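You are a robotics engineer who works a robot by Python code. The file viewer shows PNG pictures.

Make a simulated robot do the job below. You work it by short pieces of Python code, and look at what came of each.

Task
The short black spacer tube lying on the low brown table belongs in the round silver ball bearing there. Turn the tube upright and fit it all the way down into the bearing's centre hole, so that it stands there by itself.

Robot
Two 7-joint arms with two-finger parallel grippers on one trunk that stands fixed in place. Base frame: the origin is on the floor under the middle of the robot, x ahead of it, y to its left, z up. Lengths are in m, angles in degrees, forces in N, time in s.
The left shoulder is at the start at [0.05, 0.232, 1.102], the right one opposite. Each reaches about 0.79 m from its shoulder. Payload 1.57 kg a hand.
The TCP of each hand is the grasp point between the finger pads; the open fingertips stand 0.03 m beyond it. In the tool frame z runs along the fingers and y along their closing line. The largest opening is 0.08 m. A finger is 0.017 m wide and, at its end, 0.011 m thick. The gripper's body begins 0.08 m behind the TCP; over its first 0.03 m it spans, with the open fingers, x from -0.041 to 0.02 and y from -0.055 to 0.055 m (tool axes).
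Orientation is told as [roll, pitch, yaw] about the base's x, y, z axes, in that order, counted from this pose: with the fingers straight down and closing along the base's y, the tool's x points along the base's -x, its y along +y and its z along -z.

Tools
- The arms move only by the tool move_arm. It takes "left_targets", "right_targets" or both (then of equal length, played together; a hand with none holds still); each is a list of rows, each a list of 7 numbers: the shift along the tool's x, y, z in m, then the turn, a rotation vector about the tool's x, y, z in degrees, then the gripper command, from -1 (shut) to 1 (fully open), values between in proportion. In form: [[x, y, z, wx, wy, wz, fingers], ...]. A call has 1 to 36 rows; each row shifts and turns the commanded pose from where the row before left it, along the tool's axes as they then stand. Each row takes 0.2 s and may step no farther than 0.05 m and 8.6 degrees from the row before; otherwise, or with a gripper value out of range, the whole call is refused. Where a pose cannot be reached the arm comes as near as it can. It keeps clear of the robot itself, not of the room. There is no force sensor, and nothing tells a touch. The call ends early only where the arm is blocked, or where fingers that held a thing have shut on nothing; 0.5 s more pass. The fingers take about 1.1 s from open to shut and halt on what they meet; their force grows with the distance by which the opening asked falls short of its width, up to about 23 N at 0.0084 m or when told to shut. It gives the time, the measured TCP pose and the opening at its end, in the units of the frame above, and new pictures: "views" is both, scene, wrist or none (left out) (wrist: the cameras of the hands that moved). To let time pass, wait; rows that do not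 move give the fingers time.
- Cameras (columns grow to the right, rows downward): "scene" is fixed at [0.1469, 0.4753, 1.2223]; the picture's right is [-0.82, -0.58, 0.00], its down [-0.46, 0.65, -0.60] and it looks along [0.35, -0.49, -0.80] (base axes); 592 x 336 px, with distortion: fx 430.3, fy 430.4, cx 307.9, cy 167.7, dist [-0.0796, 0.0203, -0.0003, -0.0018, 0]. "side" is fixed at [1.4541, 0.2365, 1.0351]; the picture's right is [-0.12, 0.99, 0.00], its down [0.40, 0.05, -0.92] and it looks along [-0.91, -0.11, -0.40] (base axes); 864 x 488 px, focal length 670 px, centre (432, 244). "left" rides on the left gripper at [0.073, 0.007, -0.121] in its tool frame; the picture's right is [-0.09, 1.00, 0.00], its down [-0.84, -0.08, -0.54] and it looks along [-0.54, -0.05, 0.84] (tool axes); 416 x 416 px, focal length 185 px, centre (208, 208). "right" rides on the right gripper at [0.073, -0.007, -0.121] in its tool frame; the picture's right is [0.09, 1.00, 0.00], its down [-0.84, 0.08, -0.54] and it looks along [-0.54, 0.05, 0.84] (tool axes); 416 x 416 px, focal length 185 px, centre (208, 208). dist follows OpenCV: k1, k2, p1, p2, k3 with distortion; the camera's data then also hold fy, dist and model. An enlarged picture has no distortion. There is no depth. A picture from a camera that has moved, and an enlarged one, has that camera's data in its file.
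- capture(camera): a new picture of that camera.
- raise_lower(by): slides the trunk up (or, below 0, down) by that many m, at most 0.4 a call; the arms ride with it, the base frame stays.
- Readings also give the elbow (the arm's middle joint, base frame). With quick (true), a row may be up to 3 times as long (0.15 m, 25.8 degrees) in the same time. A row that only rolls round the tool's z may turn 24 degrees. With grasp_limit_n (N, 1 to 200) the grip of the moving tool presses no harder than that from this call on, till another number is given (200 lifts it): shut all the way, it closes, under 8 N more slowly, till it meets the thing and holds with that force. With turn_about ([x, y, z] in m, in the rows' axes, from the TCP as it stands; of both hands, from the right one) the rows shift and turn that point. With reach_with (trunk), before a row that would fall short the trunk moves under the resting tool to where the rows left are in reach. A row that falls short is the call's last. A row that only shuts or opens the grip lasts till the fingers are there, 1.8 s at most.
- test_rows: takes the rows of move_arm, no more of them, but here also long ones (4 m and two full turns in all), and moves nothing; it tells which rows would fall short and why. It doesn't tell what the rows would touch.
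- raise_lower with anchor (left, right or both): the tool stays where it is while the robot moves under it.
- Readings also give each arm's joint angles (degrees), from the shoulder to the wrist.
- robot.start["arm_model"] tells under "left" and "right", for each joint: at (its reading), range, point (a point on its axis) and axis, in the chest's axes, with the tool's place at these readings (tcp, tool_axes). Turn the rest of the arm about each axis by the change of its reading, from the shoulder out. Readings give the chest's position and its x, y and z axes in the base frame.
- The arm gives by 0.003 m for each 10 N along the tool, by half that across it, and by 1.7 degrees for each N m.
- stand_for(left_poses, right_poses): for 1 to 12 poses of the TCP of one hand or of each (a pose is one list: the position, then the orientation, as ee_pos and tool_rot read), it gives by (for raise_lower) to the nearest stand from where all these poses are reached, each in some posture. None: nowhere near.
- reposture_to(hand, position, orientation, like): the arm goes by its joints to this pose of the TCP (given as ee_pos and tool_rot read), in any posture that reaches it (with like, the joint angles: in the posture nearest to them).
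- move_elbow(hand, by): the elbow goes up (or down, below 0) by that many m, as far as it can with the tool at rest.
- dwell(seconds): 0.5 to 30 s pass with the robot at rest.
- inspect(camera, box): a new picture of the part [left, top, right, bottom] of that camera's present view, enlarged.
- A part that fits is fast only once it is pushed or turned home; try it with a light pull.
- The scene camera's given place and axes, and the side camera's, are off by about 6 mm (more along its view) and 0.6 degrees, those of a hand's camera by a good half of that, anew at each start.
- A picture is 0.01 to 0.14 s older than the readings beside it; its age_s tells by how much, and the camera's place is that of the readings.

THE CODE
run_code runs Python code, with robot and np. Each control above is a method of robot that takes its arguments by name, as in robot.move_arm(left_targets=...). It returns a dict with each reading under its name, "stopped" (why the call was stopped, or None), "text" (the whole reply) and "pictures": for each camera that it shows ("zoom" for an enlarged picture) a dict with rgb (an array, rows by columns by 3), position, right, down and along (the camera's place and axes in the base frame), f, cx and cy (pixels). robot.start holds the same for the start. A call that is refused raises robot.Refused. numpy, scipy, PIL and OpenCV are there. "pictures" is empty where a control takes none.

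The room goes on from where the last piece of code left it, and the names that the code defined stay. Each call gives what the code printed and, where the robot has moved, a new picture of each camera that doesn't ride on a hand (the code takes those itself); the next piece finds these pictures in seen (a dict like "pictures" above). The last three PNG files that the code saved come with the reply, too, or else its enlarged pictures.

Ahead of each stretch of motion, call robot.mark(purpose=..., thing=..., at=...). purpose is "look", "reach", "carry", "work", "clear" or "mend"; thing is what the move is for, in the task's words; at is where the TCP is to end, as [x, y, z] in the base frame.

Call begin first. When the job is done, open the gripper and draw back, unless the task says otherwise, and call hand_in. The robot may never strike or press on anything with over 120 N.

Request:
begin()

```text
The code runs in /workdir/runs/start0.
time: 0.0
left_ee_pos: [0.2869, 0.1813, 0.7446]
left_tool_rot: [-2.0, -46.7, -9.2]
left_width: 0.08
left_joint angles: [-44.7, 9.6, -9.0, 141.1, -0.8, -49.0, 3.5]
left_elbow: [-0.1415, 0.2802, 0.8786]
right_ee_pos: [0.2871, -0.1809, 0.7454]
right_tool_rot: [1.9, -46.6, 9.2]
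right_width: 0.08
right_joint angles: [-44.7, 9.5, -9.1, 141.1, -0.8, -49.0, 3.5]
right_elbow: [-0.1418, -0.2792, 0.8827]
trunk travel left (down, up): [-0.27, 0.173]
chest position: [0.0005, -0.0007, 1.1002]
chest axes: [[1.0, 0.0, 0.0], [0.0, 1.0, 0.0], [0.0, 0.0, 1.0]]
at 0 s; pictures: scene, side
```

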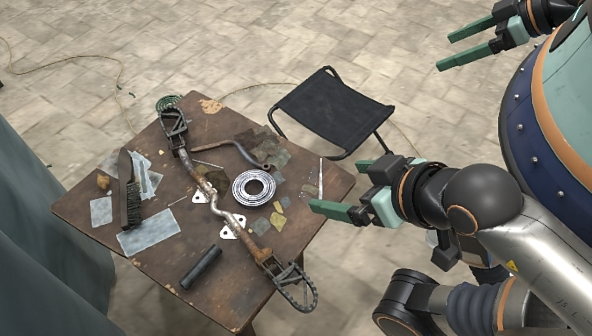

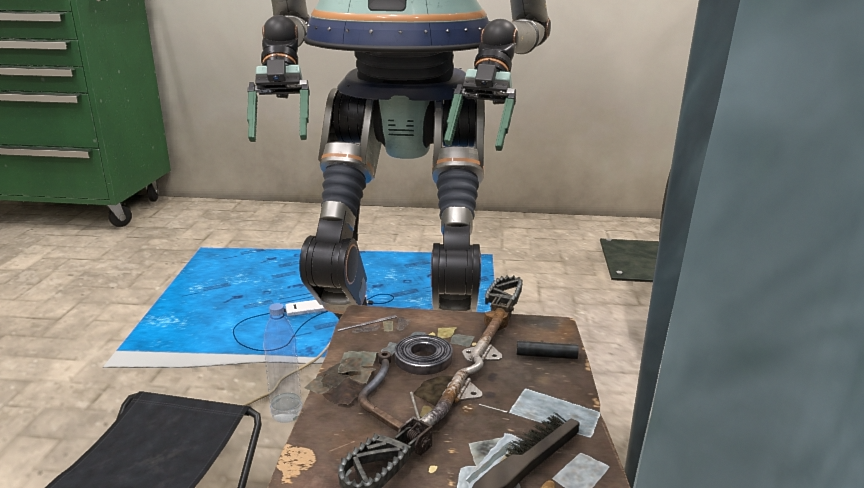

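```python
from PIL import Image
print(robot.start.keys())
print(robot.start['arm_model'])
for k,v in robot.start['pictures'].items():
    print(k,{a:b for a,b in v.items() if a!='rgb'})
Z={}
def zoom(cam,box,name):
    r=robot.inspect(camera=cam,box=box)
    p=r['pictures']['zoom']
    Image.fromarray(p['rgb']).save(name+'.png')
    print(name,p['rgb'].shape,{a:b for a,b in p.items() if a!='rgb'})
    Z[name]=p
    return p
zoom('scene',[160,150,320,310],'s1')
zoom('side',[380,280,600,420],'d1')
```

```text
dict_keys(['stopped', 'text', 'time', 'left_ee_pos', 'left_tool_rot', 'left_width', 'left_joint angles', 'left_elbow', 'right_ee_pos', 'right_tool_rot', 'right_width', 'right_joint angles', 'right_elbow', 'trunk travel left (down, up)', 'chest position', 'chest axes', 'pictures', 'arm_model'])
{'left': {'at': [-44.72, 9.57, -9.04, 141.12, -0.8, -49.01, 3.45], 'range': [[-66.0, 170.0], [-23.0, 147.0], [-147.0, 147.0], [2.0, 144.0], [-164.0, 164.0], [-115.0, 115.0], [-172.0, 172.0]], 'point': [[0.05, 0.1677, 0.0], [0.05, 0.2321, 0.0], [-0.0113, 0.2468, -0.0619], [-0.1407, 0.278, -0.2206], [-0.0503, 0.257, -0.2316], [0.1375, 0.213, -0.2127], [0.1766, 0.2047, -0.2505]], 'axis': [[0.0, -1.0, 0.0], [0.7106, 0.0, -0.7036], [0.6938, -0.1663, 0.7007], [-0.2272, -0.9738, -0.0062], [-0.969, 0.2267, -0.0977], [-0.2259, -0.974, -0.02], [-0.7109, 0.1508, 0.687]], 'slides': [False, False, False, False, False, False, False], 'tcp': [0.2867, 0.1814, -0.3569], 'tool_axes': [[-0.6785, 0.1104, -0.7263], [0.1854, 0.9824, -0.0238], [0.7109, -0.1508, -0.687]]}, 'right': {'at': [-44.72, 9.55, -9.06, 141.13, -0.81, -49.01, 3.47], 'range': [[-66.0, 170.0], [-23.0, 147.0], [-147.0, 147.0], [2.0, 144.0], [-164.0, 164.0], [-115.0, 115.0], [-172.0, 172.0]], 'point': [[0.05, -0.1677, 0.0], [0.05,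 -0.2321, 0.0], [-0.0113, -0.2467, -0.0619], [-0.1407, -0.2778, -0.2206], [-0.0504, -0.2568, -0.2316], [0.1374, -0.2129, -0.2126], [0.1765, -0.2046, -0.2504]], 'axis': [[0.0, -1.0, 0.0], [-0.7106, 0.0, 0.7036], [-0.6939, -0.1659, -0.7008], [0.2271, -0.9739, 0.0056], [0.9691, 0.2266, 0.0979], [0.2257, -0.974, 0.0198], [0.711, 0.1508, -0.6868]], 'slides': [False, False, False, False, False, False, False], 'tcp': [0.2867, -0.1813, -0.3569], 'tool_axes': [[-0.6784, -0.1098, -0.7264], [-0.185, 0.9824, 0.0243], [0.711, 0.1508, -0.6868]]}}
scene {'position': array([0.1469, 0.4753, 1.2223]), 'right': array([-0.8164, -0.5775,  0.    ]), 'down': array([-0.4617,  0.6527, -0.6007]), 'along': array([ 0.3469, -0.4904, -0.7995]), 'f': 430.3, 'cx': 307.9, 'cy': 167.7, 'fy': 430.4, 'dist': array([-0.0796,  0.0203, -0.0003, -0.0018,  0.    ]), 'model': 'radial', 'age_s': 0.022}
right {'position': array([ 0.1515, -0.2144,  0.7742]), 'right': array([-0.2454,  0.9685, -0.0432]), 'down': array([0.1682, 0.0865, 0.982 ]), 'along': array([ 0.9547,  0.2338, -0.1841]), 'f': 185.4, 'cx': 208.0, 'cy': 208.0, 'age_s': 0.049}
left {'position': array([0.1518, 0.2135, 0.7733]), 'right': array([0.2476, 0.9679, 0.0434]), 'down': array([ 0.1678, -0.0869,  0.9819]), 'along': array([ 0.9542, -0.2358, -0.1838]), 'f': 185.4, 'cx': 208.0, 'cy': 208.0, 'age_s': 0.036}
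side {'position': array([1.4541, 0.2365, 1.0351]), 'right': array([-0.1189,  0.9929,  0.    ]), 'down': array([ 0.3994,  0.0478, -0.9155]), 'along': array([-0.909 , -0.1089, -0.4023]), 'f': 670.4, 'cx': 432.0, 'cy': 244.0, 'age_s': 0.045}
s1 (335, 592, 3) {'position': array([0.1469, 0.4753, 1.2223]), 'right': array([-0.8164, -0.5775,  0.    ]), 'down': array([-0.4617,  0.6527, -0.6007]), 'along': array([ 0.3469, -0.4904, -0.7995]), 'f': 886.3, 'cx': 437.9, 'cy': 36.6, 'age_s': 0.022}
d1 (488, 864, 3) {'position': array([1.4541, 0.2365, 1.0351]), 'right': array([-0.1189,  0.9929,  0.    ]), 'down': array([ 0.3994,  0.0478, -0.9155]), 'along': array([-0.909 , -0.1089, -0.4023]), 'f': 2336.8, 'cx': 229.8, 'cy': -125.5, 'age_s': 0.045}
at 0 s; pictures: s1.png, d1.png
```

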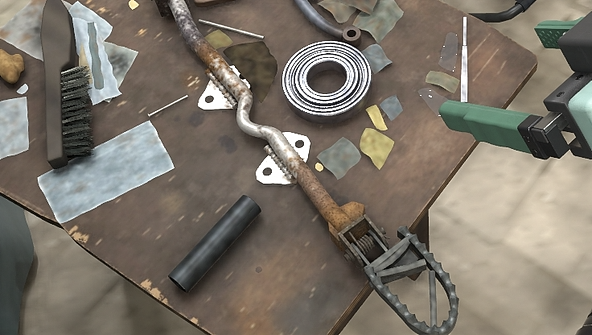

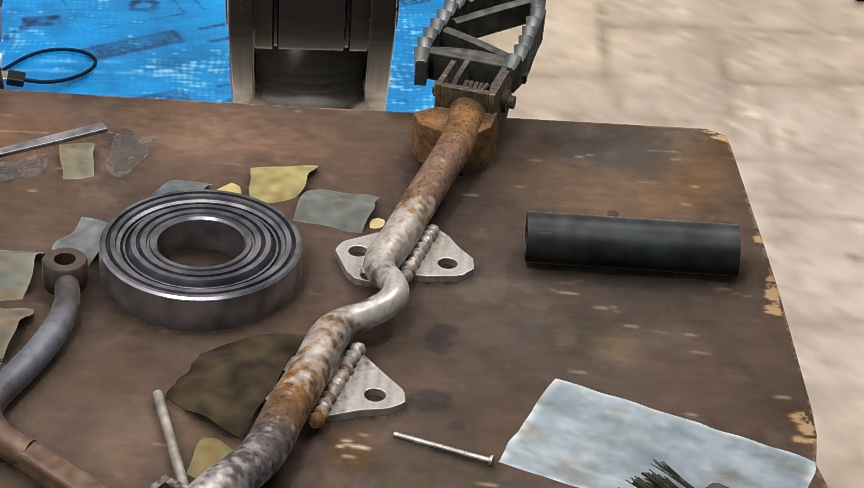

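```python
zoom('scene',[205,160,304,216],'s2')
zoom('scene',[152,240,251,296],'s3')
zoom('side',[352,315,496,396],'d2')
```

```text
s2 (335, 592, 3) {'position': array([0.1469, 0.4753, 1.2223]), 'right': array([-0.8164, -0.5775,  0.    ]), 'down': array([-0.4617,  0.6527, -0.6007]), 'along': array([ 0.3469, -0.4904, -0.7995]), 'f': 2557.7, 'cx': 614.5, 'cy': 46.0, 'age_s': 0.022}
s3 (335, 592, 3) {'position': array([0.1469, 0.4753, 1.2223]), 'right': array([-0.8164, -0.5775,  0.    ]), 'down': array([-0.4617,  0.6527, -0.6007]), 'along': array([ 0.3469, -0.4904, -0.7995]), 'f': 2487.6, 'cx': 918.2, 'cy': -419.2, 'age_s': 0.022}
d2 (488, 864, 3) {'position': array([1.4541, 0.2365, 1.0351]), 'right': array([-0.1189,  0.9929,  0.    ]), 'down': array([ 0.3994,  0.0478, -0.9155]), 'along': array([-0.909 , -0.1089, -0.4023]), 'f': 4022.3, 'cx': 480.0, 'cy': -425.0, 'age_s': 0.045}
at 0 s; pictures: s2.png, s3.png, d2.png
```

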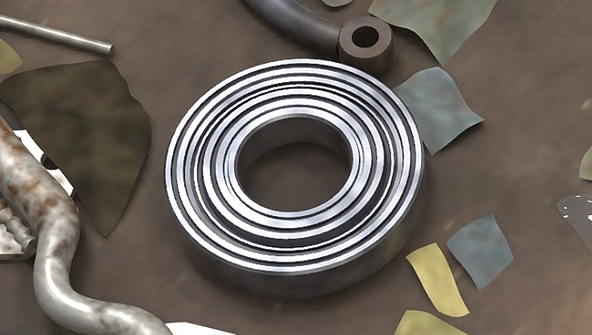

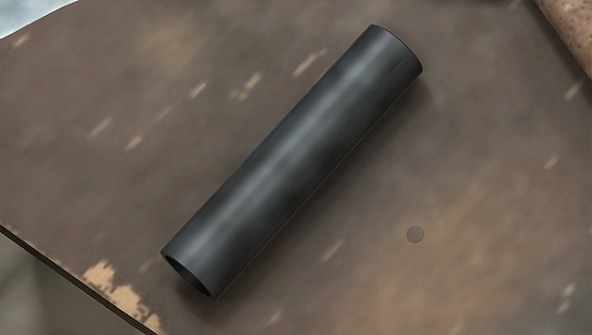

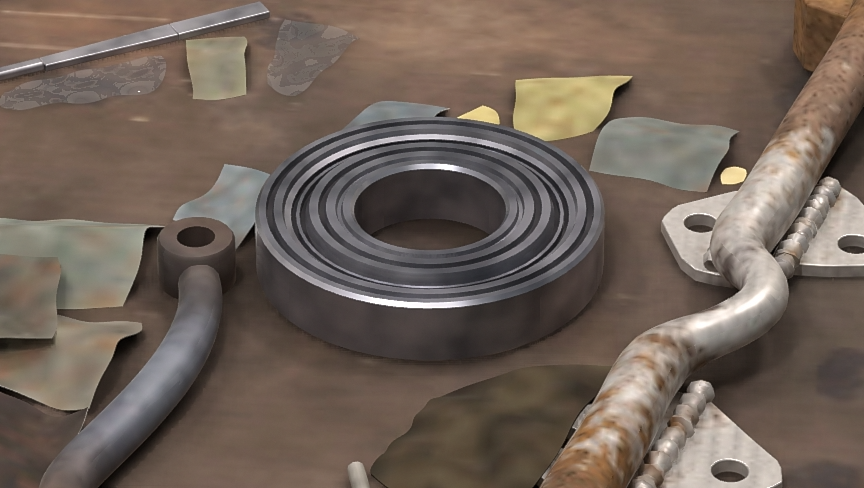

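```python
zoom('side',[476,310,620,391],'d3')
for c in ['left','right']:
    p=robot.capture(camera=c)['pictures'][c]
    Image.fromarray(p['rgb']).resize((832,832),Image.LANCZOS).save(c+'0.png'); Z[c+'0']=p
```

```text
d3 (488, 864, 3) {'position': array([1.4541, 0.2365, 1.0351]), 'right': array([-0.1189,  0.9929,  0.    ]), 'down': array([ 0.3994,  0.0478, -0.9155]), 'along': array([-0.909 , -0.1089, -0.4023]), 'f': 4022.3, 'cx': -264.0, 'cy': -395.0, 'age_s': 0.045}
at 0 s; pictures: d3.png, left0.png, right0.png
```

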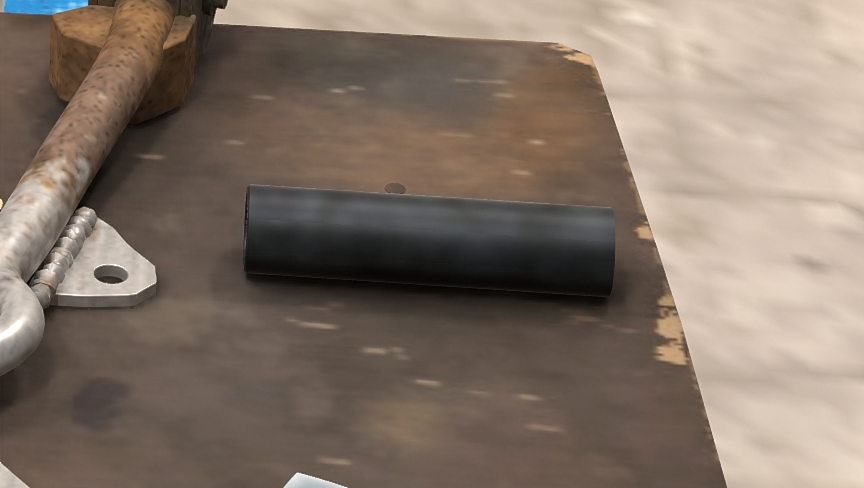

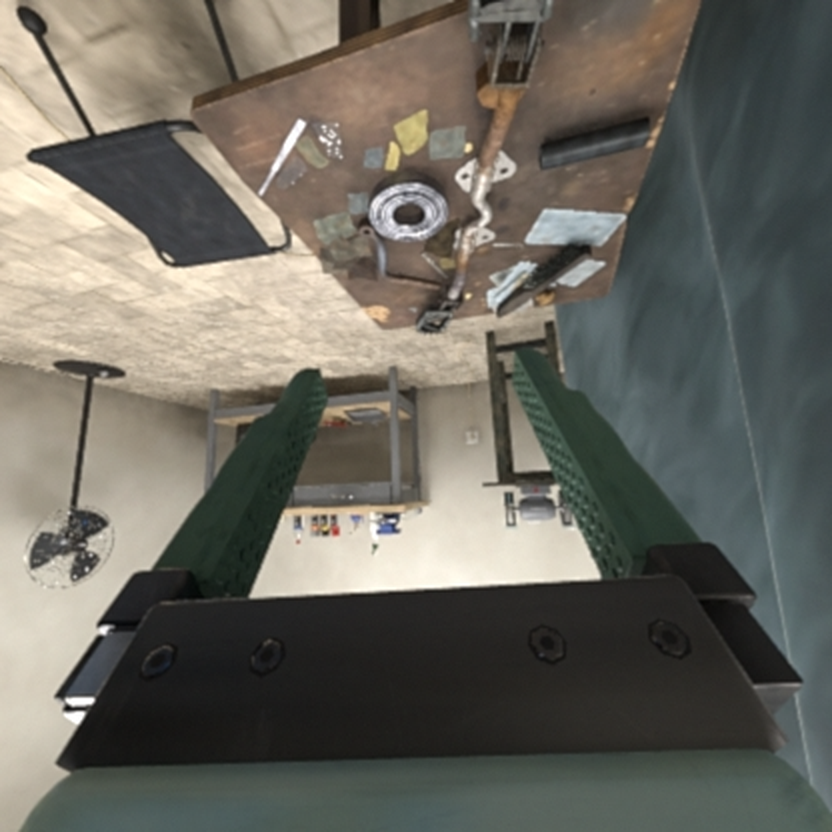

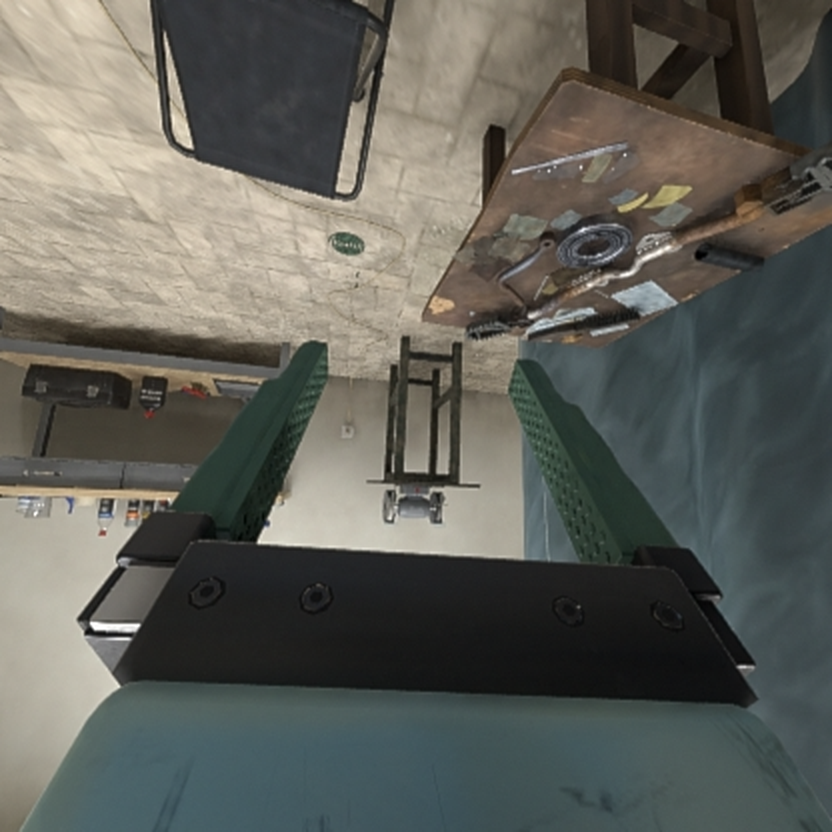

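```python
import cv2
from scipy.spatial.transform import Rotation as Rot
from scipy.optimize import least_squares
np.set_printoptions(precision=4,suppress=True)
def ray(p,u,v):
    d=p['right']*(u-p['cx'])/p['f']+p['down']*(v-p['cy'])/p['f']+p['along']
    return np.array(p['position']),d/np.linalg.norm(d)
def tri(obs):
    A=np.zeros((3,3));b=np.zeros(3);rs=[ray(*o) for o in obs]
    for o,d in rs:
        M=np.eye(3)-np.outer(d,d);A+=M;b+=M@o
    X=np.linalg.solve(A,b)
    return X,np.array([np.linalg.norm(np.cross(X-o,d)) for o,d in rs])
def proj(p,X):
    D=np.asarray(X)-p['position'];z=D@p['along']
    return np.stack([p['cx']+p['f']*(D@p['right'])/z,p['cy']+p['f']*(D@p['down'])/z],-1)
def onz(p,u,v,z):
    o,d=ray(p,u,v);return o+d*(z-o[2])/d[2]
print('bearing',tri([(Z['s2'],294,164),(Z['d2'],430,208)]))
print('bearing4',tri([(Z['s2'],294,164),(Z['d2'],430,208),(Z['left0'],408/2,214/2),(Z['right0'],594/2,246/2)]))
print('dot',tri([(Z['s3'],415,235),(Z['d3'],395,188)]))
print('lever eye',tri([(Z['s2'],365,37),(Z['d2'],196,236)]))
print('tube A',tri([(Z['s3'],397,49),(Z['d3'],247,229)]))
print('tube B',tri([(Z['s3'],189,275),(Z['d3'],612,252)]))
zoom('left',[170,70,240,140],'l1')
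zoom('left',[260,35,335,110],'l2')
zoom('right',[265,90,335,160],'r1')
```

```text
bearing (array([0.547 , 0.1135, 0.4487]), array([0.0009, 0.0009]))
bearing4 (array([0.5419, 0.1161, 0.4458]), array([0.0068, 0.0024, 0.0022, 0.0073]))
dot (array([0.47  , 0.3066, 0.43  ]), array([0.0015, 0.0015]))
lever eye (array([0.5634, 0.0525, 0.4463]), array([0.0016, 0.0016]))
tube A (array([0.5153, 0.2639, 0.4422]), array([0.0006, 0.0006]))
tube B (array([0.5155, 0.3619, 0.4424]), array([0.0014, 0.0014]))
l1 (416, 416, 3) {'position': array([0.1518, 0.2135, 0.7733]), 'right': array([0.2476, 0.9679, 0.0434]), 'down': array([ 0.1678, -0.0869,  0.9819]), 'along': array([ 0.9542, -0.2358, -0.1838]), 'f': 1101.7, 'cx': 225.8, 'cy': 820.1, 'age_s': 0.036}
l2 (416, 416, 3) {'position': array([0.1518, 0.2135, 0.7733]), 'right': array([0.2476, 0.9679, 0.0434]), 'down': array([ 0.1678, -0.0869,  0.9819]), 'along': array([ 0.9542, -0.2358, -0.1838]), 'f': 1028.3, 'cx': -288.4, 'cy': 959.6, 'age_s': 0.036}
r1 (416, 416, 3) {'position': array([ 0.1515, -0.2144,  0.7742]), 'right': array([-0.2454,  0.9685, -0.0432]), 'down': array([0.1682, 0.0865, 0.982 ]), 'along': array([ 0.9547,  0.2338, -0.1841]), 'f': 1101.7, 'cx': -338.7, 'cy': 701.3, 'age_s': 0.049}
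at 0 s; pictures: l1.png, l2.png, r1.png
```

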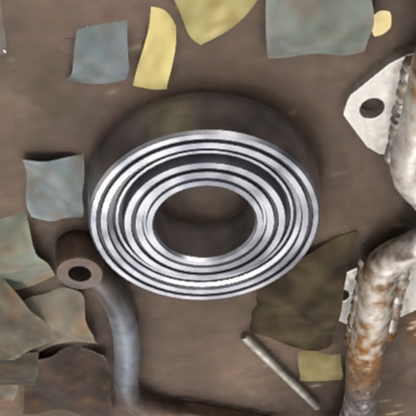

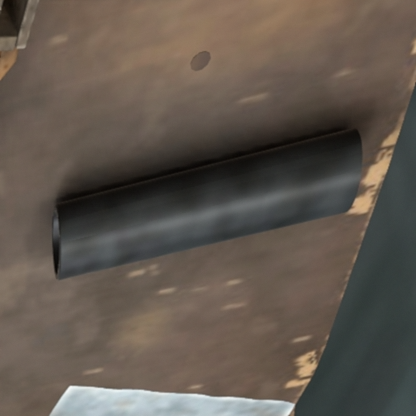

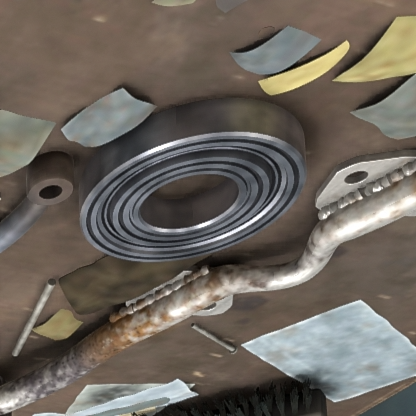

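```python
zoom('side',[380,40,590,160],'d4')
zoom('scene',[295,140,470,240],'s4')
zoom('side',[410,250,610,363],'d5')
```

```text
d4 (488, 864, 3) {'position': array([1.4541, 0.2365, 1.0351]), 'right': array([-0.1189,  0.9929,  0.    ]), 'down': array([ 0.3994,  0.0478, -0.9155]), 'along': array([-0.909 , -0.1089, -0.4023]), 'f': 2726.2, 'cx': 216.5, 'cy': 829.6, 'age_s': 0.045}
s4 (335, 592, 3) {'position': array([0.1469, 0.4753, 1.2223]), 'right': array([-0.8164, -0.5775,  0.    ]), 'down': array([-0.4617,  0.6527, -0.6007]), 'along': array([ 0.3469, -0.4904, -0.7995]), 'f': 1419.9, 'cx': 45.4, 'cy': 92.3, 'age_s': 0.022}
d5 (488, 864, 3) {'position': array([1.4541, 0.2365, 1.0351]), 'right': array([-0.1189,  0.9929,  0.    ]), 'down': array([ 0.3994,  0.0478, -0.9155]), 'along': array([-0.909 , -0.1089, -0.4023]), 'f': 2895.1, 'cx': 95.2, 'cy': -25.9, 'age_s': 0.045}
at 0 s; pictures: d4.png, s4.png, d5.png
```

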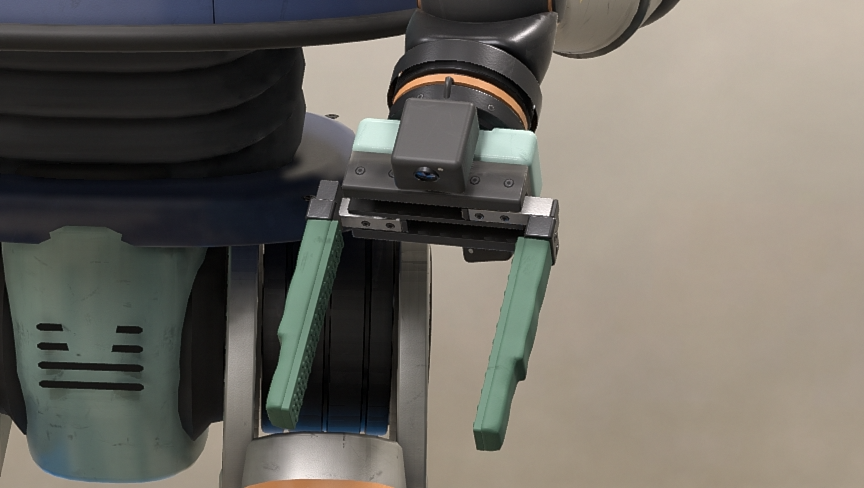

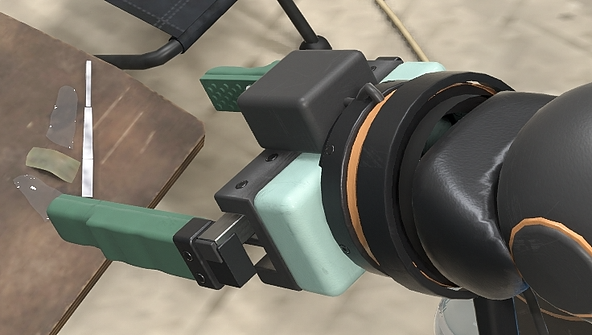

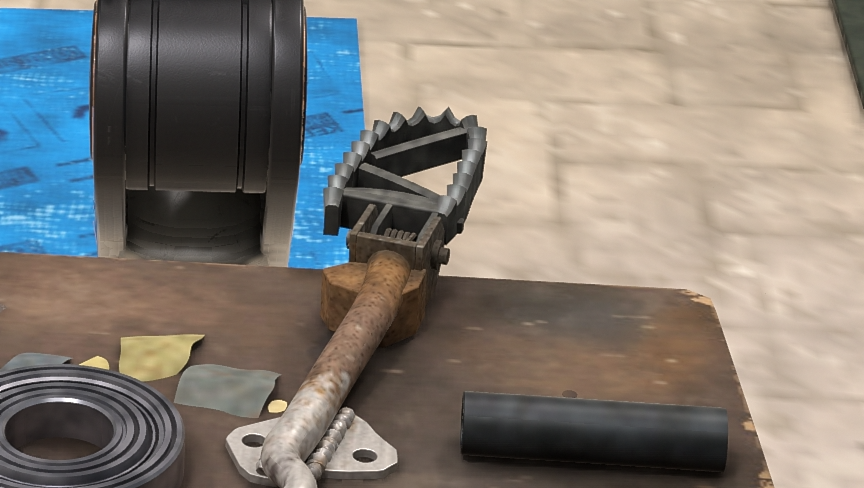

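```python
zoom('scene',[190,225,360,321],'s5')
zoom('scene',[330,180,592,336],'s6')
zoom('side',[250,30,580,330],'d6')
```

```text
s5 (335, 592, 3) {'position': array([0.1469, 0.4753, 1.2223]), 'right': array([-0.8164, -0.5775,  0.    ]), 'down': array([-0.4617,  0.6527, -0.6007]), 'along': array([ 0.3469, -0.4904, -0.7995]), 'f': 1465.8, 'cx': 409.5, 'cy': -195.5, 'age_s': 0.022}
s6 (335, 592, 3) {'position': array([0.1469, 0.4753, 1.2223]), 'right': array([-0.8164, -0.5775,  0.    ]), 'down': array([-0.4617,  0.6527, -0.6007]), 'along': array([ 0.3469, -0.4904, -0.7995]), 'f': 877.3, 'cx': -30.7, 'cy': -25.3, 'age_s': 0.022}
d6 (488, 864, 3) {'position': array([1.4541, 0.2365, 1.0351]), 'right': array([-0.1189,  0.9929,  0.    ]), 'down': array([ 0.3994,  0.0478, -0.9155]), 'along': array([-0.909 , -0.1089, -0.4023]), 'f': 1090.5, 'cx': 459.7, 'cy': 348.1, 'age_s': 0.045}
at 0 s; pictures: s5.png, s6.png, d6.png
```

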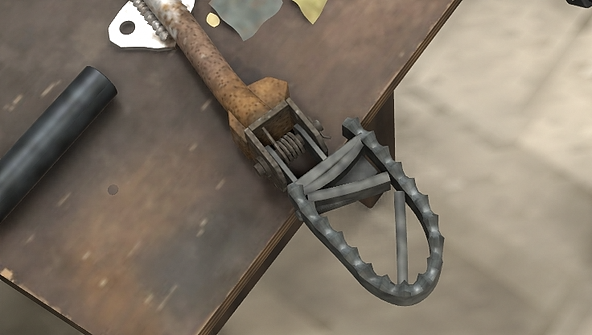

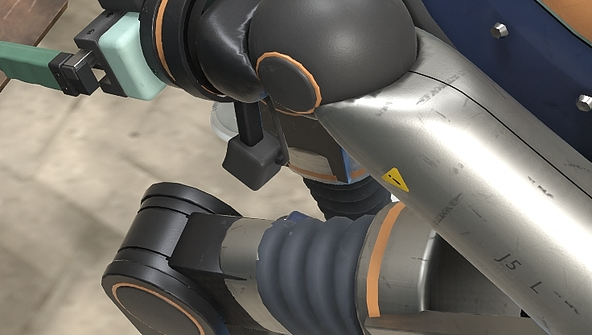

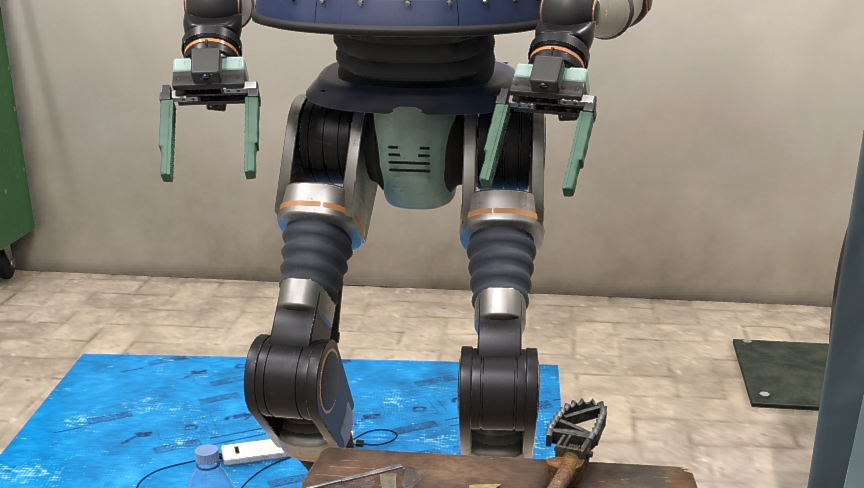

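```python
R0=np.diag([-1.,1,-1])
def Rof(rpy): return Rot.from_euler('xyz',rpy,degrees=True).as_matrix()@R0
def rpyof(R): return Rot.from_matrix(R@R0.T).as_euler('xyz',degrees=True)
S=robot.start
print(Rof(S['left_tool_rot']).T)
print('peg tip',tri([(Z['s5'],405,290),(Z['d5'],440,110)]))
print('peg corner',tri([(Z['s5'],352,123),(Z['d5'],332,190)]))
print('peg box',tri([(Z['s5'],246,131),(Z['d5'],428,246)]))
print('hole',tri([(Z['s5'],127,28),(Z['d5'],364,456)]))
print('bar bend',tri([(Z['s1'],247,124),(Z['d1'],393,295)]))
print('knee',tri([(Z['s6'],165,245),(Z['d6'],498,375)]))
for uv in [(15,279),(207,335),(460,5)]: print('table edge',onz(Z['s5'],*uv,0.43))
def draw(p,pts,name,lines=None,sc=1):
    im=cv2.resize(p['rgb'],None,fx=sc,fy=sc,interpolation=cv2.INTER_CUBIC).copy()
    for X in pts:
        u=proj(p,X)*sc;cv2.circle(im,(int(round(u[0])),int(round(u[1]))),2,(255,0,0),-1)
    for L in (lines or []):
        u=proj(p,np.array(L))*sc;cv2.polylines(im,[np.round(u*16).astype(np.int32)],False,(255,255,0),1,cv2.LINE_AA,4)
    Image.fromarray(im).save(name+'.png')
def tips(P,R,w):
    return [np.array(P)+R@np.array([x,s*y,0.03]) for s in(-1,1) for x in(-.0085,.0085) for y in (w/2,w/2+.011)]
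zoom('side',[410,85,554,166],'d7');zoom('side',[210,80,354,161],'d8');zoom('scene',[425,15,524,75],'s7')
TL=tips(S['left_ee_pos'],Rof(S['left_tool_rot']),.08);TR=tips(S['right_ee_pos'],Rof(S['right_tool_rot']),.08)
draw(Z['d7'],TL,'d7');draw(Z['d8'],TR,'d8');draw(Z['s4'],TL,'s4o',sc=2)
```

```text
[[-0.677   0.1096 -0.7278]
 [ 0.1849  0.9825 -0.0239]
 [ 0.7124 -0.1507 -0.6854]]
peg tip (array([0.2958, 0.2594, 0.4623]), array([0.0083, 0.0083]))
peg corner (array([0.3743, 0.2082, 0.4631]), array([0.001, 0.001]))
peg box (array([0.4191, 0.2476, 0.4642]), array([0.0002, 0.0002]))
hole (array([0.5304, 0.2276, 0.4346]), array([0.0006, 0.0006]))
bar bend (array([0.5775, 0.2038, 0.4474]), array([0.0007, 0.0007]))
knee (array([0.1648, 0.1349, 0.4275]), array([0.0026, 0.0026]))
table edge [0.4794 0.3767 0.43  ]
table edge [0.3749 0.3394 0.43  ]
table edge [0.3766 0.097  0.43  ]
d7 (488, 864, 3) {'position': array([1.4541, 0.2365, 1.0351]), 'right': array([-0.1189,  0.9929,  0.    ]), 'down': array([ 0.3994,  0.0478, -0.9155]), 'along': array([-0.909 , -0.1089, -0.4023]), 'f': 4022.3, 'cx': 132.0, 'cy': 955.0, 'age_s': 0.045}
d8 (488, 864, 3) {'position': array([1.4541, 0.2365, 1.0351]), 'right': array([-0.1189,  0.9929,  0.    ]), 'down': array([ 0.3994,  0.0478, -0.9155]), 'along': array([-0.909 , -0.1089, -0.4023]), 'f': 4022.3, 'cx': 1332.0, 'cy': 985.0, 'age_s': 0.045}
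s7 (335, 592, 3) {'position': array([0.1469, 0.4753, 1.2223]), 'right': array([-0.8164, -0.5775,  0.    ]), 'down': array([-0.4617,  0.6527, -0.6007]), 'along': array([ 0.3469, -0.4904, -0.7995]), 'f': 2257.4, 'cx': -600.0, 'cy': 825.8, 'age_s': 0.022}
at 0 s; pictures: d7.png, d8.png, s4o.png
```

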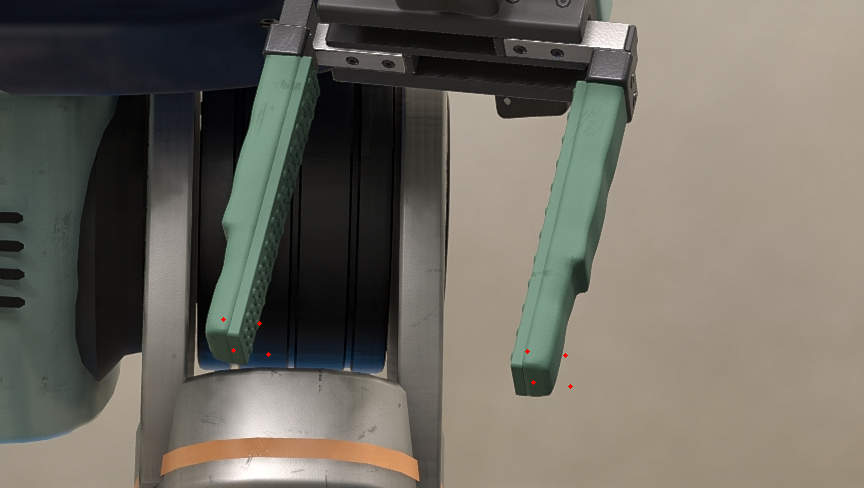

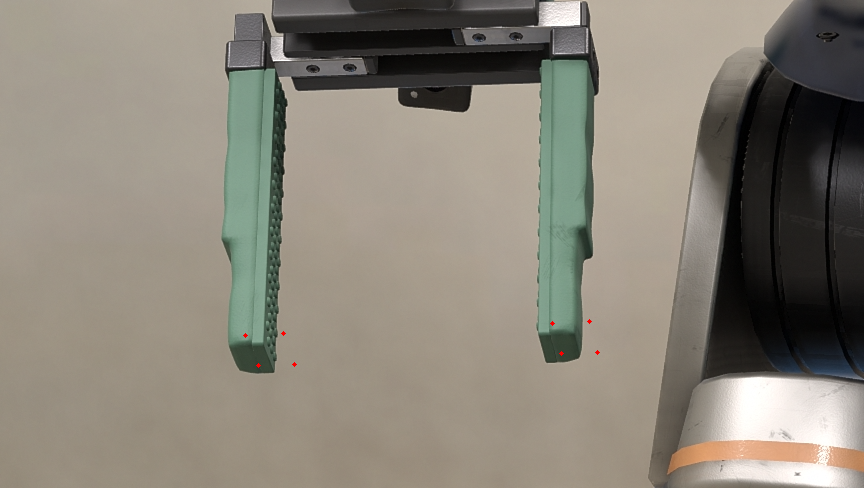

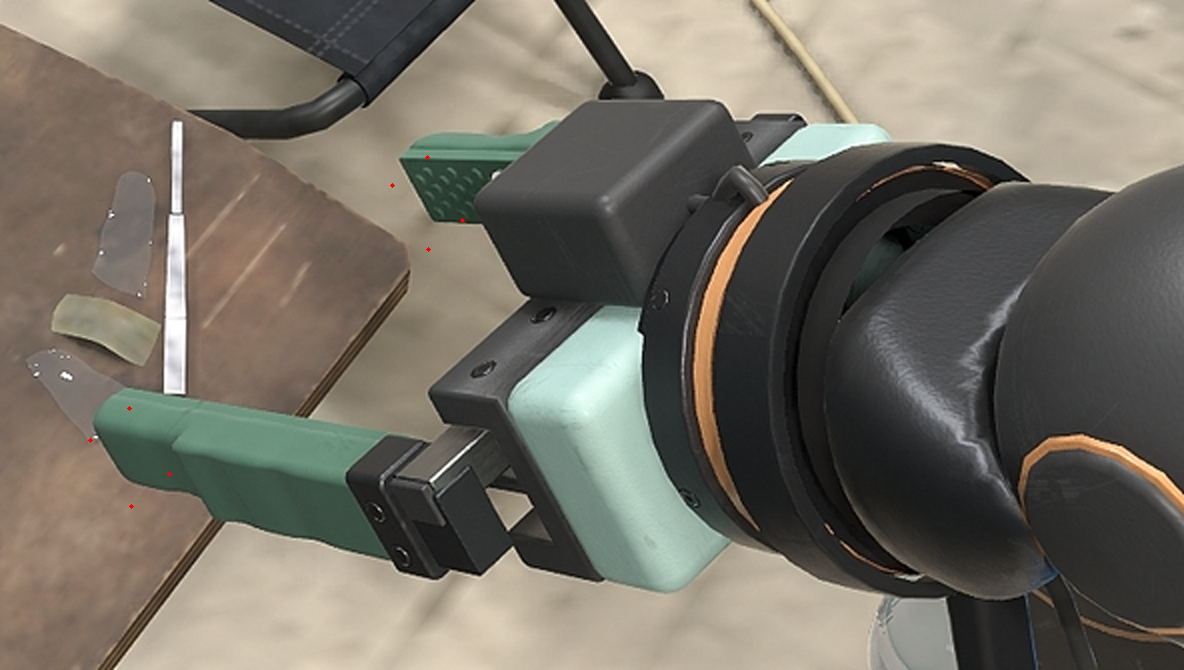

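```python
camof=lambda n:{'s':'scene','d':'side','l':'left','r':'right'}[n[0]]
def corr(p,c):
    B=np.stack([p['right'],p['down'],p['along']],1)
    q=dict(p);q['position']=p['position']+B@c[:3]
    B2=B@Rot.from_rotvec(c[3:]).as_matrix()
    q['right'],q['down'],q['along']=B2.T
    return q
RL=Rof(S['left_tool_rot']);RR=Rof(S['right_tool_rot']);PL=np.array(S['left_ee_pos']);PR=np.array(S['right_ee_pos'])
known=[('d7',227,350,PL+RL@[0,-.0455,.03]),('d7',532,380,PL+RL@[0,.0455,.03]),
('d8',251,359,PR+RR@[0,-.0455,.03]),('d8',560,347,PR+RR@[0,.0455,.03]),
('s4',200,79.5,PL+RL@[-.0085,-.04,.03]),('s4',217,111,PL+RL@[.0085,-.04,.03])]
pts={'bear':[('s2',294,163.5),('d2',430,208.5),('l1',204.5,221),('r1',190,201)],
'eye':[('s2',365,37),('d2',196,236),('l1',79,274),('r1',50,192)],
'dot':[('s3',415,235),('d3',395,188),('l2',200,61)],
'h1':[('s1',299,144),('d2',700,223),('l1',372,108),('r1',357,177)],
'h2':[('s5',127,28),('d5',364,456)],
'yd':[('s5',213,20),('d2',733,175),('l1',382,22)],
'yc':[('s2',468,314),('d2',500,123),('l1',134,85)][:0],
'tA':[('s3',397,49),('d3',247,229),('l2',57,241)],
'tB':[('s3',189,275),('d3',612,252),('l2',353,170)]}
pts.pop('yc')
cams=['scene','side','left','right']
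def BA(verbose=True):
    names=list(pts)
    def res(x,det=False):
        C={c:x[6*i:6*i+6] for i,c in enumerate(cams)};X=x[24:].reshape(-1,3);r=[];dd=[]
        for c in cams:
            k=1 if c in('scene','side') else .6
            r+=list(C[c]/(k*np.array([.0035,.0035,.006,.006,.006,.006])))
        def e(n,u,v,P,s,l):
            q=corr(Z[n],C[camof(n)]);d=(proj(q,P)-[u+.5,v+.5])/q['f']*((P-q['position'])@q['along'])
            dd.append((l,n,np.round(d*1000,1)));return list(d/s)
        for n,u,v,P in known: r+=e(n,u,v,P,.001,'k')
        for i,k in enumerate(names):
            for n,u,v in pts[k]: r+=e(n,u,v,X[i],.0008,k)
        return dd if det else np.array(r)
    x0=np.concatenate([np.zeros(24)]+[tri([(Z[n],u,v) for n,u,v in pts[k]])[0] for k in names])
    s=least_squares(res,x0,x_scale=.001)
    cov=np.linalg.inv(s.jac.T@s.jac);sd=np.sqrt(np.diag(cov))
    C={c:s.x[6*i:6*i+6] for i,c in enumerate(cams)};X=dict(zip(names,s.x[24:].reshape(-1,3)))
    for c in cams:print(c,C[c])
    for i,k in enumerate(names):print(k,X[k],sd[24+3*i:27+3*i])
    if verbose:
        for d in res(s.x,True):print(*d,end='; ')
    return C,X
C,X=BA()
draw(corr(Z['s7'],C['scene']),TR,'s7o',sc=2)
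draw(corr(Z['left0'],C['left']),TL,'l0o',sc=2)
```

```text
scene [-0.0018  0.0029  0.0056 -0.005   0.0019 -0.0057]
side [ 0.0008 -0.0014 -0.0021  0.0017  0.004  -0.0022]
left [-0.0004 -0.0021  0.0049  0.0018 -0.0018  0.0006]
right [-0.0006  0.0014  0.0026 -0.0027 -0.0011 -0.0001]
bear [0.5403 0.119  0.4476] [0.0015 0.001  0.0012]
eye [0.5571 0.0579 0.445 ] [0.0015 0.001  0.0012]
dot [0.4635 0.3119 0.4303] [0.0016 0.0011 0.0014]
h1 [0.5181 0.191  0.4344] [0.0015 0.001  0.0013]
h2 [0.5233 0.2331 0.434 ] [0.0016 0.0011 0.0014]
yd [0.4866 0.1982 0.4306] [0.0015 0.001  0.0013]
tA [0.5084 0.2694 0.442 ] [0.0016 0.0011 0.0013]
tB [0.5081 0.3675 0.4424] [0.0017 0.0012 0.0014]
k d7 [ 0.2 -0.3]; k d7 [-0.7  0.6]; k d8 [ 0.6 -0.2]; k d8 [-0.6  0.1]; k s4 [-0.6 -0.1]; k s4 [-0.2  0.3]; bear s2 [0.1 0.4]; bear d2 [-0.2 -0.1]; bear l1 [0.1 0.1]; bear r1 [-0.2  0.1]; eye s2 [-0.1  0.1]; eye d2 [-0.5 -0.2]; eye l1 [ 0.2 -0.5]; eye r1 [0.  0.3]; dot s3 [ 0.3 -0.4]; dot d3 [0.3 0.2]; dot l2 [0.2 0. ]; h1 s1 [ 0.1 -0.5]; h1 d2 [0.2 0. ]; h1 l1 [ 0.2 -0.1]; h1 r1 [ 0.1 -0.2]; h2 s5 [ 0.2 -0.2]; h2 d5 [0.3 0.1]; yd s5 [-0. -0.]; yd d2 [0.1 0. ]; yd l1 [-0.1 -0. ]; tA s3 [0.  0.1]; tA d3 [-0.  0.]; tA l2 [-0.  0.]; tB s3 [-0.2  0.6]; tB d3 [ 0.2 -0.2]; tB l2 [-0.7  0.1];
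at 0 s; pictures: s7o.png, l0o.png
```

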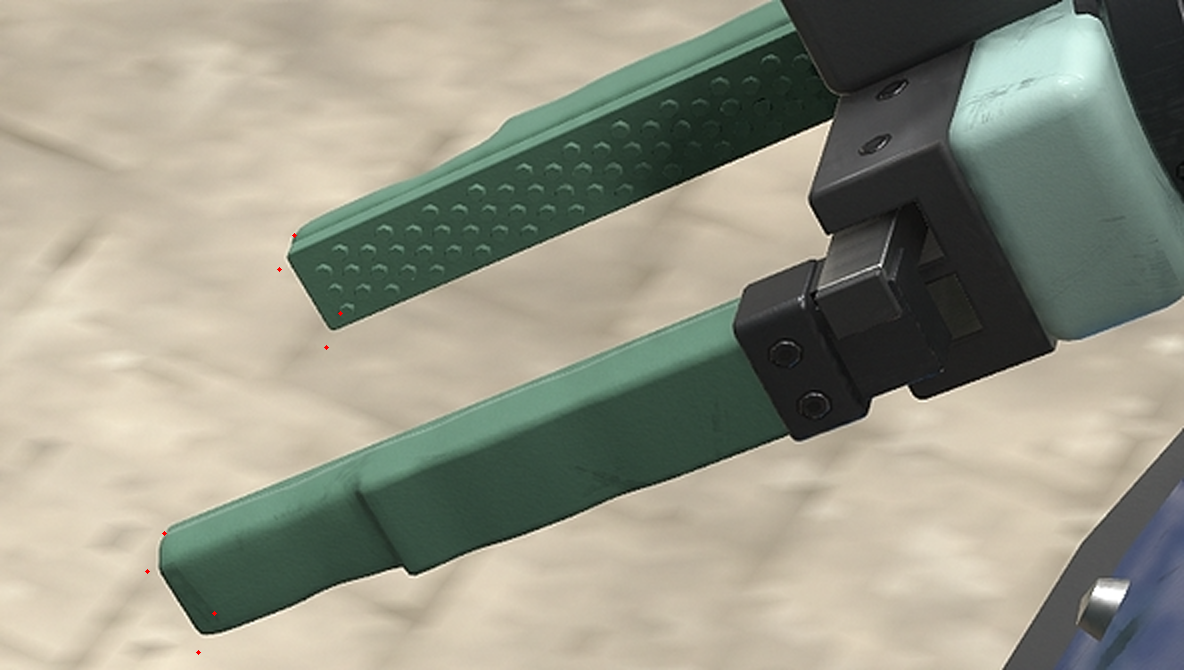

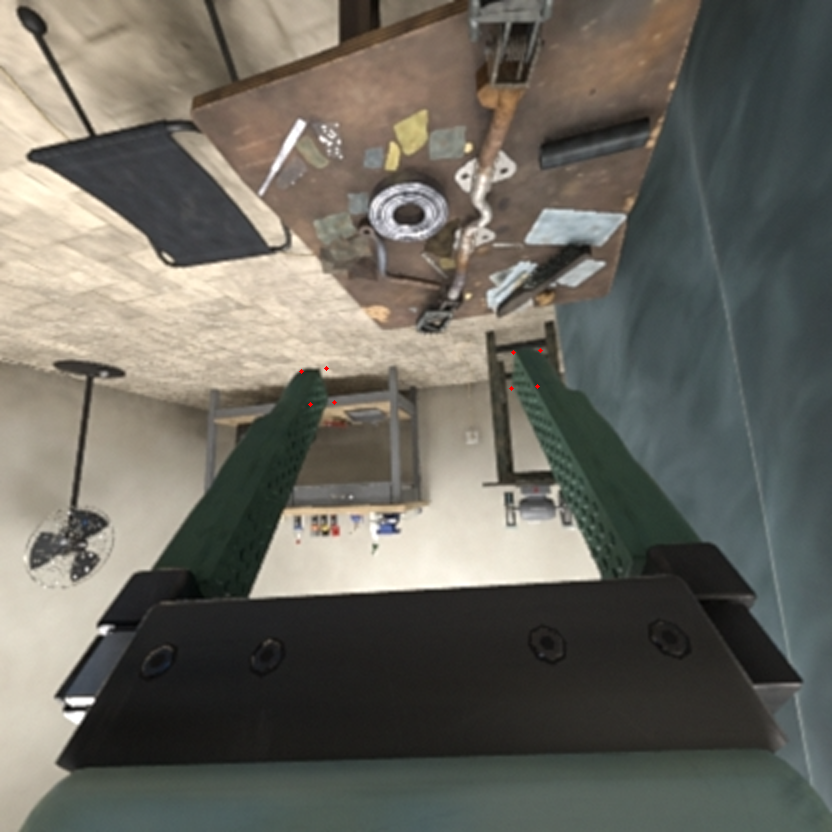

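```python
known+=[('s7',144,128.5,PR+RR@[-.0085,-.04,.03]),('s7',166.5,165,PR+RR@[.0085,-.04,.03])]
C,X=BA(False)
AM=S['arm_model']['left']
def fk(q,chest):
    T=np.eye(4);P=[]
    for i in range(7):
        a=np.array(AM['axis'][i]);a=a/np.linalg.norm(a);p=np.array(AM['point'][i])
        P.append(T[:3,:3]@p+T[:3,3]+chest)
        R=Rot.from_rotvec(a*np.radians(q[i]-AM['at'][i])).as_matrix()
        M=np.eye(4);M[:3,:3]=R;M[:3,3]=p-R@p;T=T@M
    return T[:3,:3]@AM['tcp']+T[:3,3]+chest,T[:3,:3]@np.array(AM['tool_axes']).T,np.array(P)
rg=np.array(AM['range'])
def ik(P,R,q0,chest):
    def f(q):
        p,r,_=fk(q,chest)
        return np.concatenate([(p-P)*1000,Rot.from_matrix(r@R.T).as_rotvec()*200,(q-q0)*.01])
    s=least_squares(f,np.clip(q0,rg[:,0]+.1,rg[:,1]-.1),bounds=(rg[:,0],rg[:,1]))
    return s.x,np.linalg.norm(s.fun[:6])
for th in (30,35,40):
    Rg=Rof([0,th,-90]);G=np.array([.508,.297,.442]);Pg=G-Rg[:,2]*.024
    Rp=Rof([0,th-90,-30]);Pp=np.array([.540,.119,.43+.07])-Rp[:,2]*.024
    print(th,Rg.T,Pg,Pp)
    print(robot.stand_for(left_poses=[list(Pg)+[0,th,-90],list(Pp)+[0,th-90,-30]])['text'])
    for dz in(-.15,-.18,-.2):
        ch=np.array([0,0,1.102+dz])
        q,e=ik(Pg,Rg,np.array([20,10,-9,50,0,-60,-70.]),ch);q2,e2=ik(Pp,Rp,np.array([10,10,-9,70,0,-20,0.]),ch)
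        print(dz,q.round(),round(e,1),q2.round(),round(e2,1))
```

```text
scene [-0.0004  0.0021  0.009  -0.0065 -0.0002 -0.0044]
side [ 0.0013 -0.001  -0.0014  0.0021  0.0036 -0.0025]
left [-0.0002 -0.0024  0.0057  0.0021 -0.002   0.0011]
right [-0.0004  0.0014  0.0027 -0.0027 -0.001   0.0001]
bear [0.5402 0.1193 0.4477] [0.0014 0.001  0.0012]
eye [0.557  0.0582 0.445 ] [0.0014 0.001  0.0012]
dot [0.4636 0.3117 0.4307] [0.0016 0.0011 0.0014]
h1 [0.518  0.1911 0.4346] [0.0015 0.001  0.0013]
h2 [0.5233 0.2331 0.4342] [0.0016 0.0011 0.0014]
yd [0.4866 0.1983 0.4309] [0.0015 0.001  0.0013]
tA [0.5084 0.2693 0.4423] [0.0016 0.0011 0.0013]
tB [0.5081 0.3672 0.4428] [0.0016 0.0012 0.0014]
30 [[-0.     0.866  0.5  ]
 [ 1.     0.     0.   ]
 [-0.     0.5   -0.866]] [0.508  0.285  0.4628] [0.522  0.1294 0.512 ]
by: -0.2
-0.15 [ 36.   2. -22.  43. -14. -85. -72.] 0.0 [ 11.  25. -36.  83.  30. -19.  -3.] 0.0
-0.18 [ 35.   4. -21.  52. -14. -92. -75.] 0.0 [  9.  24. -31.  90.  30. -26.  -5.] 0.0
-0.2 [ 34.   5. -21.  57. -13. -96. -76.] 0.0 [  8.  24. -28.  94.  30. -30.  -6.] 0.0
35 [[-0.      0.8192  0.5736]
 [ 1.      0.      0.    ]
 [-0.      0.5736 -0.8192]] [0.508  0.2832 0.4617] [0.523  0.1288 0.5138]
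by: -0.2
-0.15 [ 38.   0. -24.  37. -18. -85. -69.] 0.0 [ 10.  21. -29.  85.  31. -30.  -9.] 0.0
-0.18 [ 36.   2. -24.  48. -18. -92. -72.] 0.0 [  9.  21. -26.  91.  30. -36.  -9.] 0.0
-0.2 [ 35.   3. -24.  54. -18. -96. -74.] 0.0 [  9.  21. -24.  95.  29. -40.  -8.] 0.0
40 [[-0.      0.766   0.6428]
 [ 1.      0.     -0.    ]
 [-0.      0.6428 -0.766 ]] [0.508  0.2816 0.4604] [0.5241 0.1282 0.5154]
by: -0.2
-0.15 [ 41.  -2. -27.  29. -22. -83. -64.] 0.0 [ 11.  17. -25.  86.  29. -39. -12.] 0.0
-0.18 [ 38.   0. -26.  43. -22. -92. -69.] 0.0 [ 10.  18. -23.  92.  28. -45. -10.] 0.0
-0.2 [ 37.   1. -26.  49. -22. -96. -71.] 0.0 [ 11.  18. -22.  95.  27. -49.  -9.] 0.0
at 0 s; pictures: scene, side
```

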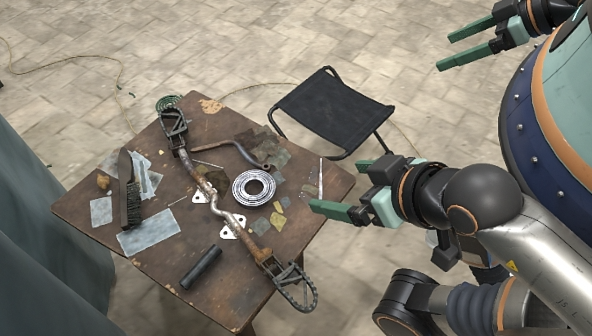

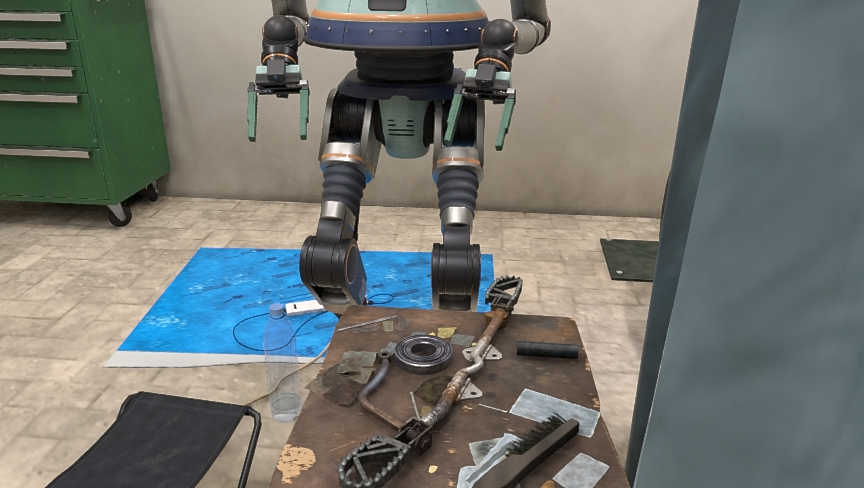

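```python
from scipy.spatial.transform import Slerp
def rows_from(poses,grips):
    rows=[]
    for (p0,r0),(p1,r1),g in zip(poses[:-1],poses[1:],grips):
        rows.append([float(a) for a in list(r0.T@(p1-p0))+list(Rot.from_matrix(r0.T@r1).as_rotvec(degrees=True))+[g]])
    return rows
def ease(n):
    v=np.minimum(1,np.minimum(np.arange(1,n+1),np.arange(n,0,-1))/3.);return np.concatenate([[0],np.cumsum(v)/v.sum()])
def bez(cp,t):
    cp=[np.array(c,float) for c in cp]
    while len(cp)>1: cp=[a*(1-t)+b*t for a,b in zip(cp[:-1],cp[1:])]
    return cp[0]
def path(cp,Ra,Rb,n):
    sl=Slerp([0,1],Rot.from_matrix([Ra,Rb]))
    return [(bez(cp,t),sl(min(t,1)).as_matrix()) for t in ease(n)]
def stats(rows):
    a=np.array(rows);print('max step',np.linalg.norm(a[:,:3],axis=1).max().round(4),np.linalg.norm(a[:,3:6],axis=1).max().round(2))
th=35
Rg=Rof([0,th,-90]);G=np.array([.5083,.297,.4425]);Pg=G-Rg[:,2]*.024
print('lowest tip',min(t[2] for t in tips(Pg,Rg,.05)))
Ppre=Pg+[0,-.005,.04]
for dz in(-.15,-.17,-.19):
    P0=PL+[0,0,dz]
    ps=path([P0,Ppre+[-.04,-.03,.06],Ppre],RL,Rg,18)
    rows=rows_from(ps+[(Pg,Rg)],[1]*19);stats(rows)
    print(dz,robot.test_rows(left_targets=rows)['text'])
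q=np.array(AM['at'])
for p,r in ps:
    q,e=ik(p,r,q,np.array([0,0,1.102+dz]));print(p,rpyof(r).round(),q.round(),round(e,1))
```

```text
lowest tip 0.4327096880252822
max step 0.0403 6.84
-0.15 every row is in reach
max step 0.0403 6.84
-0.17 every row is in reach
max step 0.0403 6.84
-0.19 every row is in reach
[0.2869 0.1813 0.5546] [ -2. -47.  -9.] [-45.  10.  -9. 141.  -1. -49.   3.] 0.0
[0.2944 0.1841 0.5549] [ -0. -45. -12.] [-42.  11.  -9. 141.   0. -53.   3.] 0.0
[0.309  0.1895 0.5553] [  3. -42. -17.] [-36.  13.  -9. 140.   3. -60.   1.] 0.0
[0.33   0.1975 0.5554] [  6. -38. -23.] [-27.  16.  -9. 138.   7. -70.  -2.] 0.0
[0.35   0.2051 0.5551] [  9. -33. -29.] [-18.  19. -10. 135.  10. -79.  -5.] 0.0
[0.3688 0.2125 0.5542] [ 11. -28. -34.] [-11.  20. -11. 131.  13. -85.  -9.] 0.0
[0.3865 0.2195 0.5527] [ 13. -22. -39.] [ -3.  22. -13. 126.  15. -91. -13.] 0.0
[0.4031 0.2263 0.5508] [ 14. -17. -43.] [  3.  23. -15. 121.  17. -95. -17.] 0.0
[0.4186 0.2328 0.5483] [ 15. -11. -47.] [  9.  23. -18. 115.  17. -99. -21.] 0.0
[0.4329 0.239  0.5453] [ 15.  -6. -52.] [  15.   23.  -21.  109.   18. -101.  -26.] 0.0
[0.4462 0.2449 0.5417] [ 14.  -0. -56.] [  20.   23.  -24.  104.   18. -103.  -30.] 0.0
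[0.4584 0.2505 0.5377] [ 14.   5. -60.] [  24.   23.  -28.   98.   17. -105.  -35.] 0.0
[0.4695 0.2559 0.5331] [ 13.  10. -64.] [  28.   22.  -31.   92.   16. -106.  -39.] 0.0
[0.4795 0.2609 0.5279] [ 11.  16. -68.] [  32.   21.  -35.   85.   15. -106.  -44.] 0.0
[0.4883 0.2657 0.5223] [  9.  21. -73.] [  36.   20.  -38.   79.   14. -106.  -49.] 0.0
[0.4961 0.2702 0.5161] [  7.  26. -78.] [  39.   18.  -42.   73.   13. -105.  -53.] 0.0
[0.5027 0.2743 0.5094] [  4.  31. -84.] [  41.   17.  -46.   67.   11. -105.  -57.] 0.0
[0.5066 0.277  0.5046] [  1.  34. -88.] [  43.   15.  -48.   62.   10. -104.  -60.] 0.0
[0.5083 0.2782 0.5022] [  0.  35. -90.] [  44.   15.  -49.   60.   10. -103.  -62.] 0.0
at 0 s; pictures: scene, side
```

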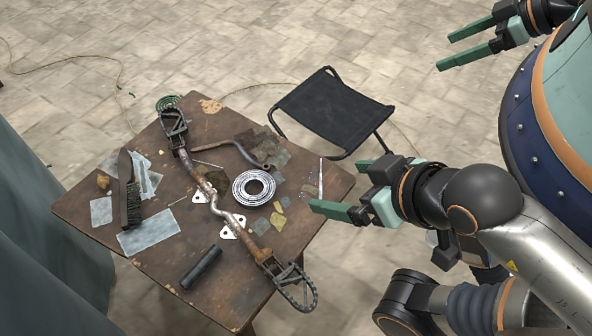

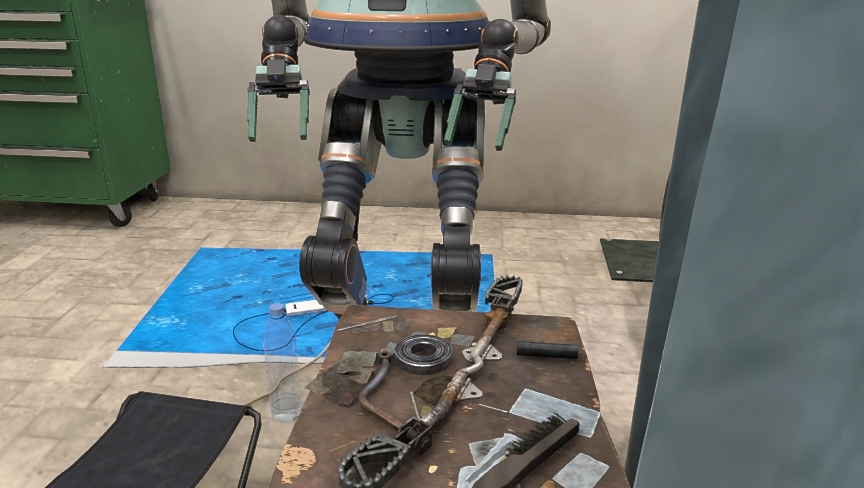

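```python
robot.mark(purpose='reach',thing='black spacer tube',at=[float(a) for a in Pg])
r=robot.raise_lower(by=-.17);print(r['text'])
```

```text
time: 2.7
left_ee_pos: [0.2877, 0.1826, 0.5745]
left_tool_rot: [-2.0, -46.7, -9.2]
left_width: 0.08
left_joint angles: [-44.7, 9.6, -9.0, 141.1, -0.7, -49.0, 3.4]
left_elbow: [-0.1418, 0.2786, 0.71]
right_ee_pos: [0.2872, -0.1818, 0.5767]
right_tool_rot: [1.9, -46.6, 9.2]
right_width: 0.08
right_joint angles: [-44.6, 9.6, -9.0, 141.2, -0.8, -49.2, 3.5]
right_elbow: [-0.141, -0.2783, 0.7126]
trunk travel left (down, up): [-0.1, 0.343]
chest position: [-0.0, 0.0004, 0.9308]
chest axes: [[1.0, 0.0, 0.0], [0.0, 1.0, 0.0], [0.0, 0.0, 1.0]]
at 3 s; pictures: scene, side
```

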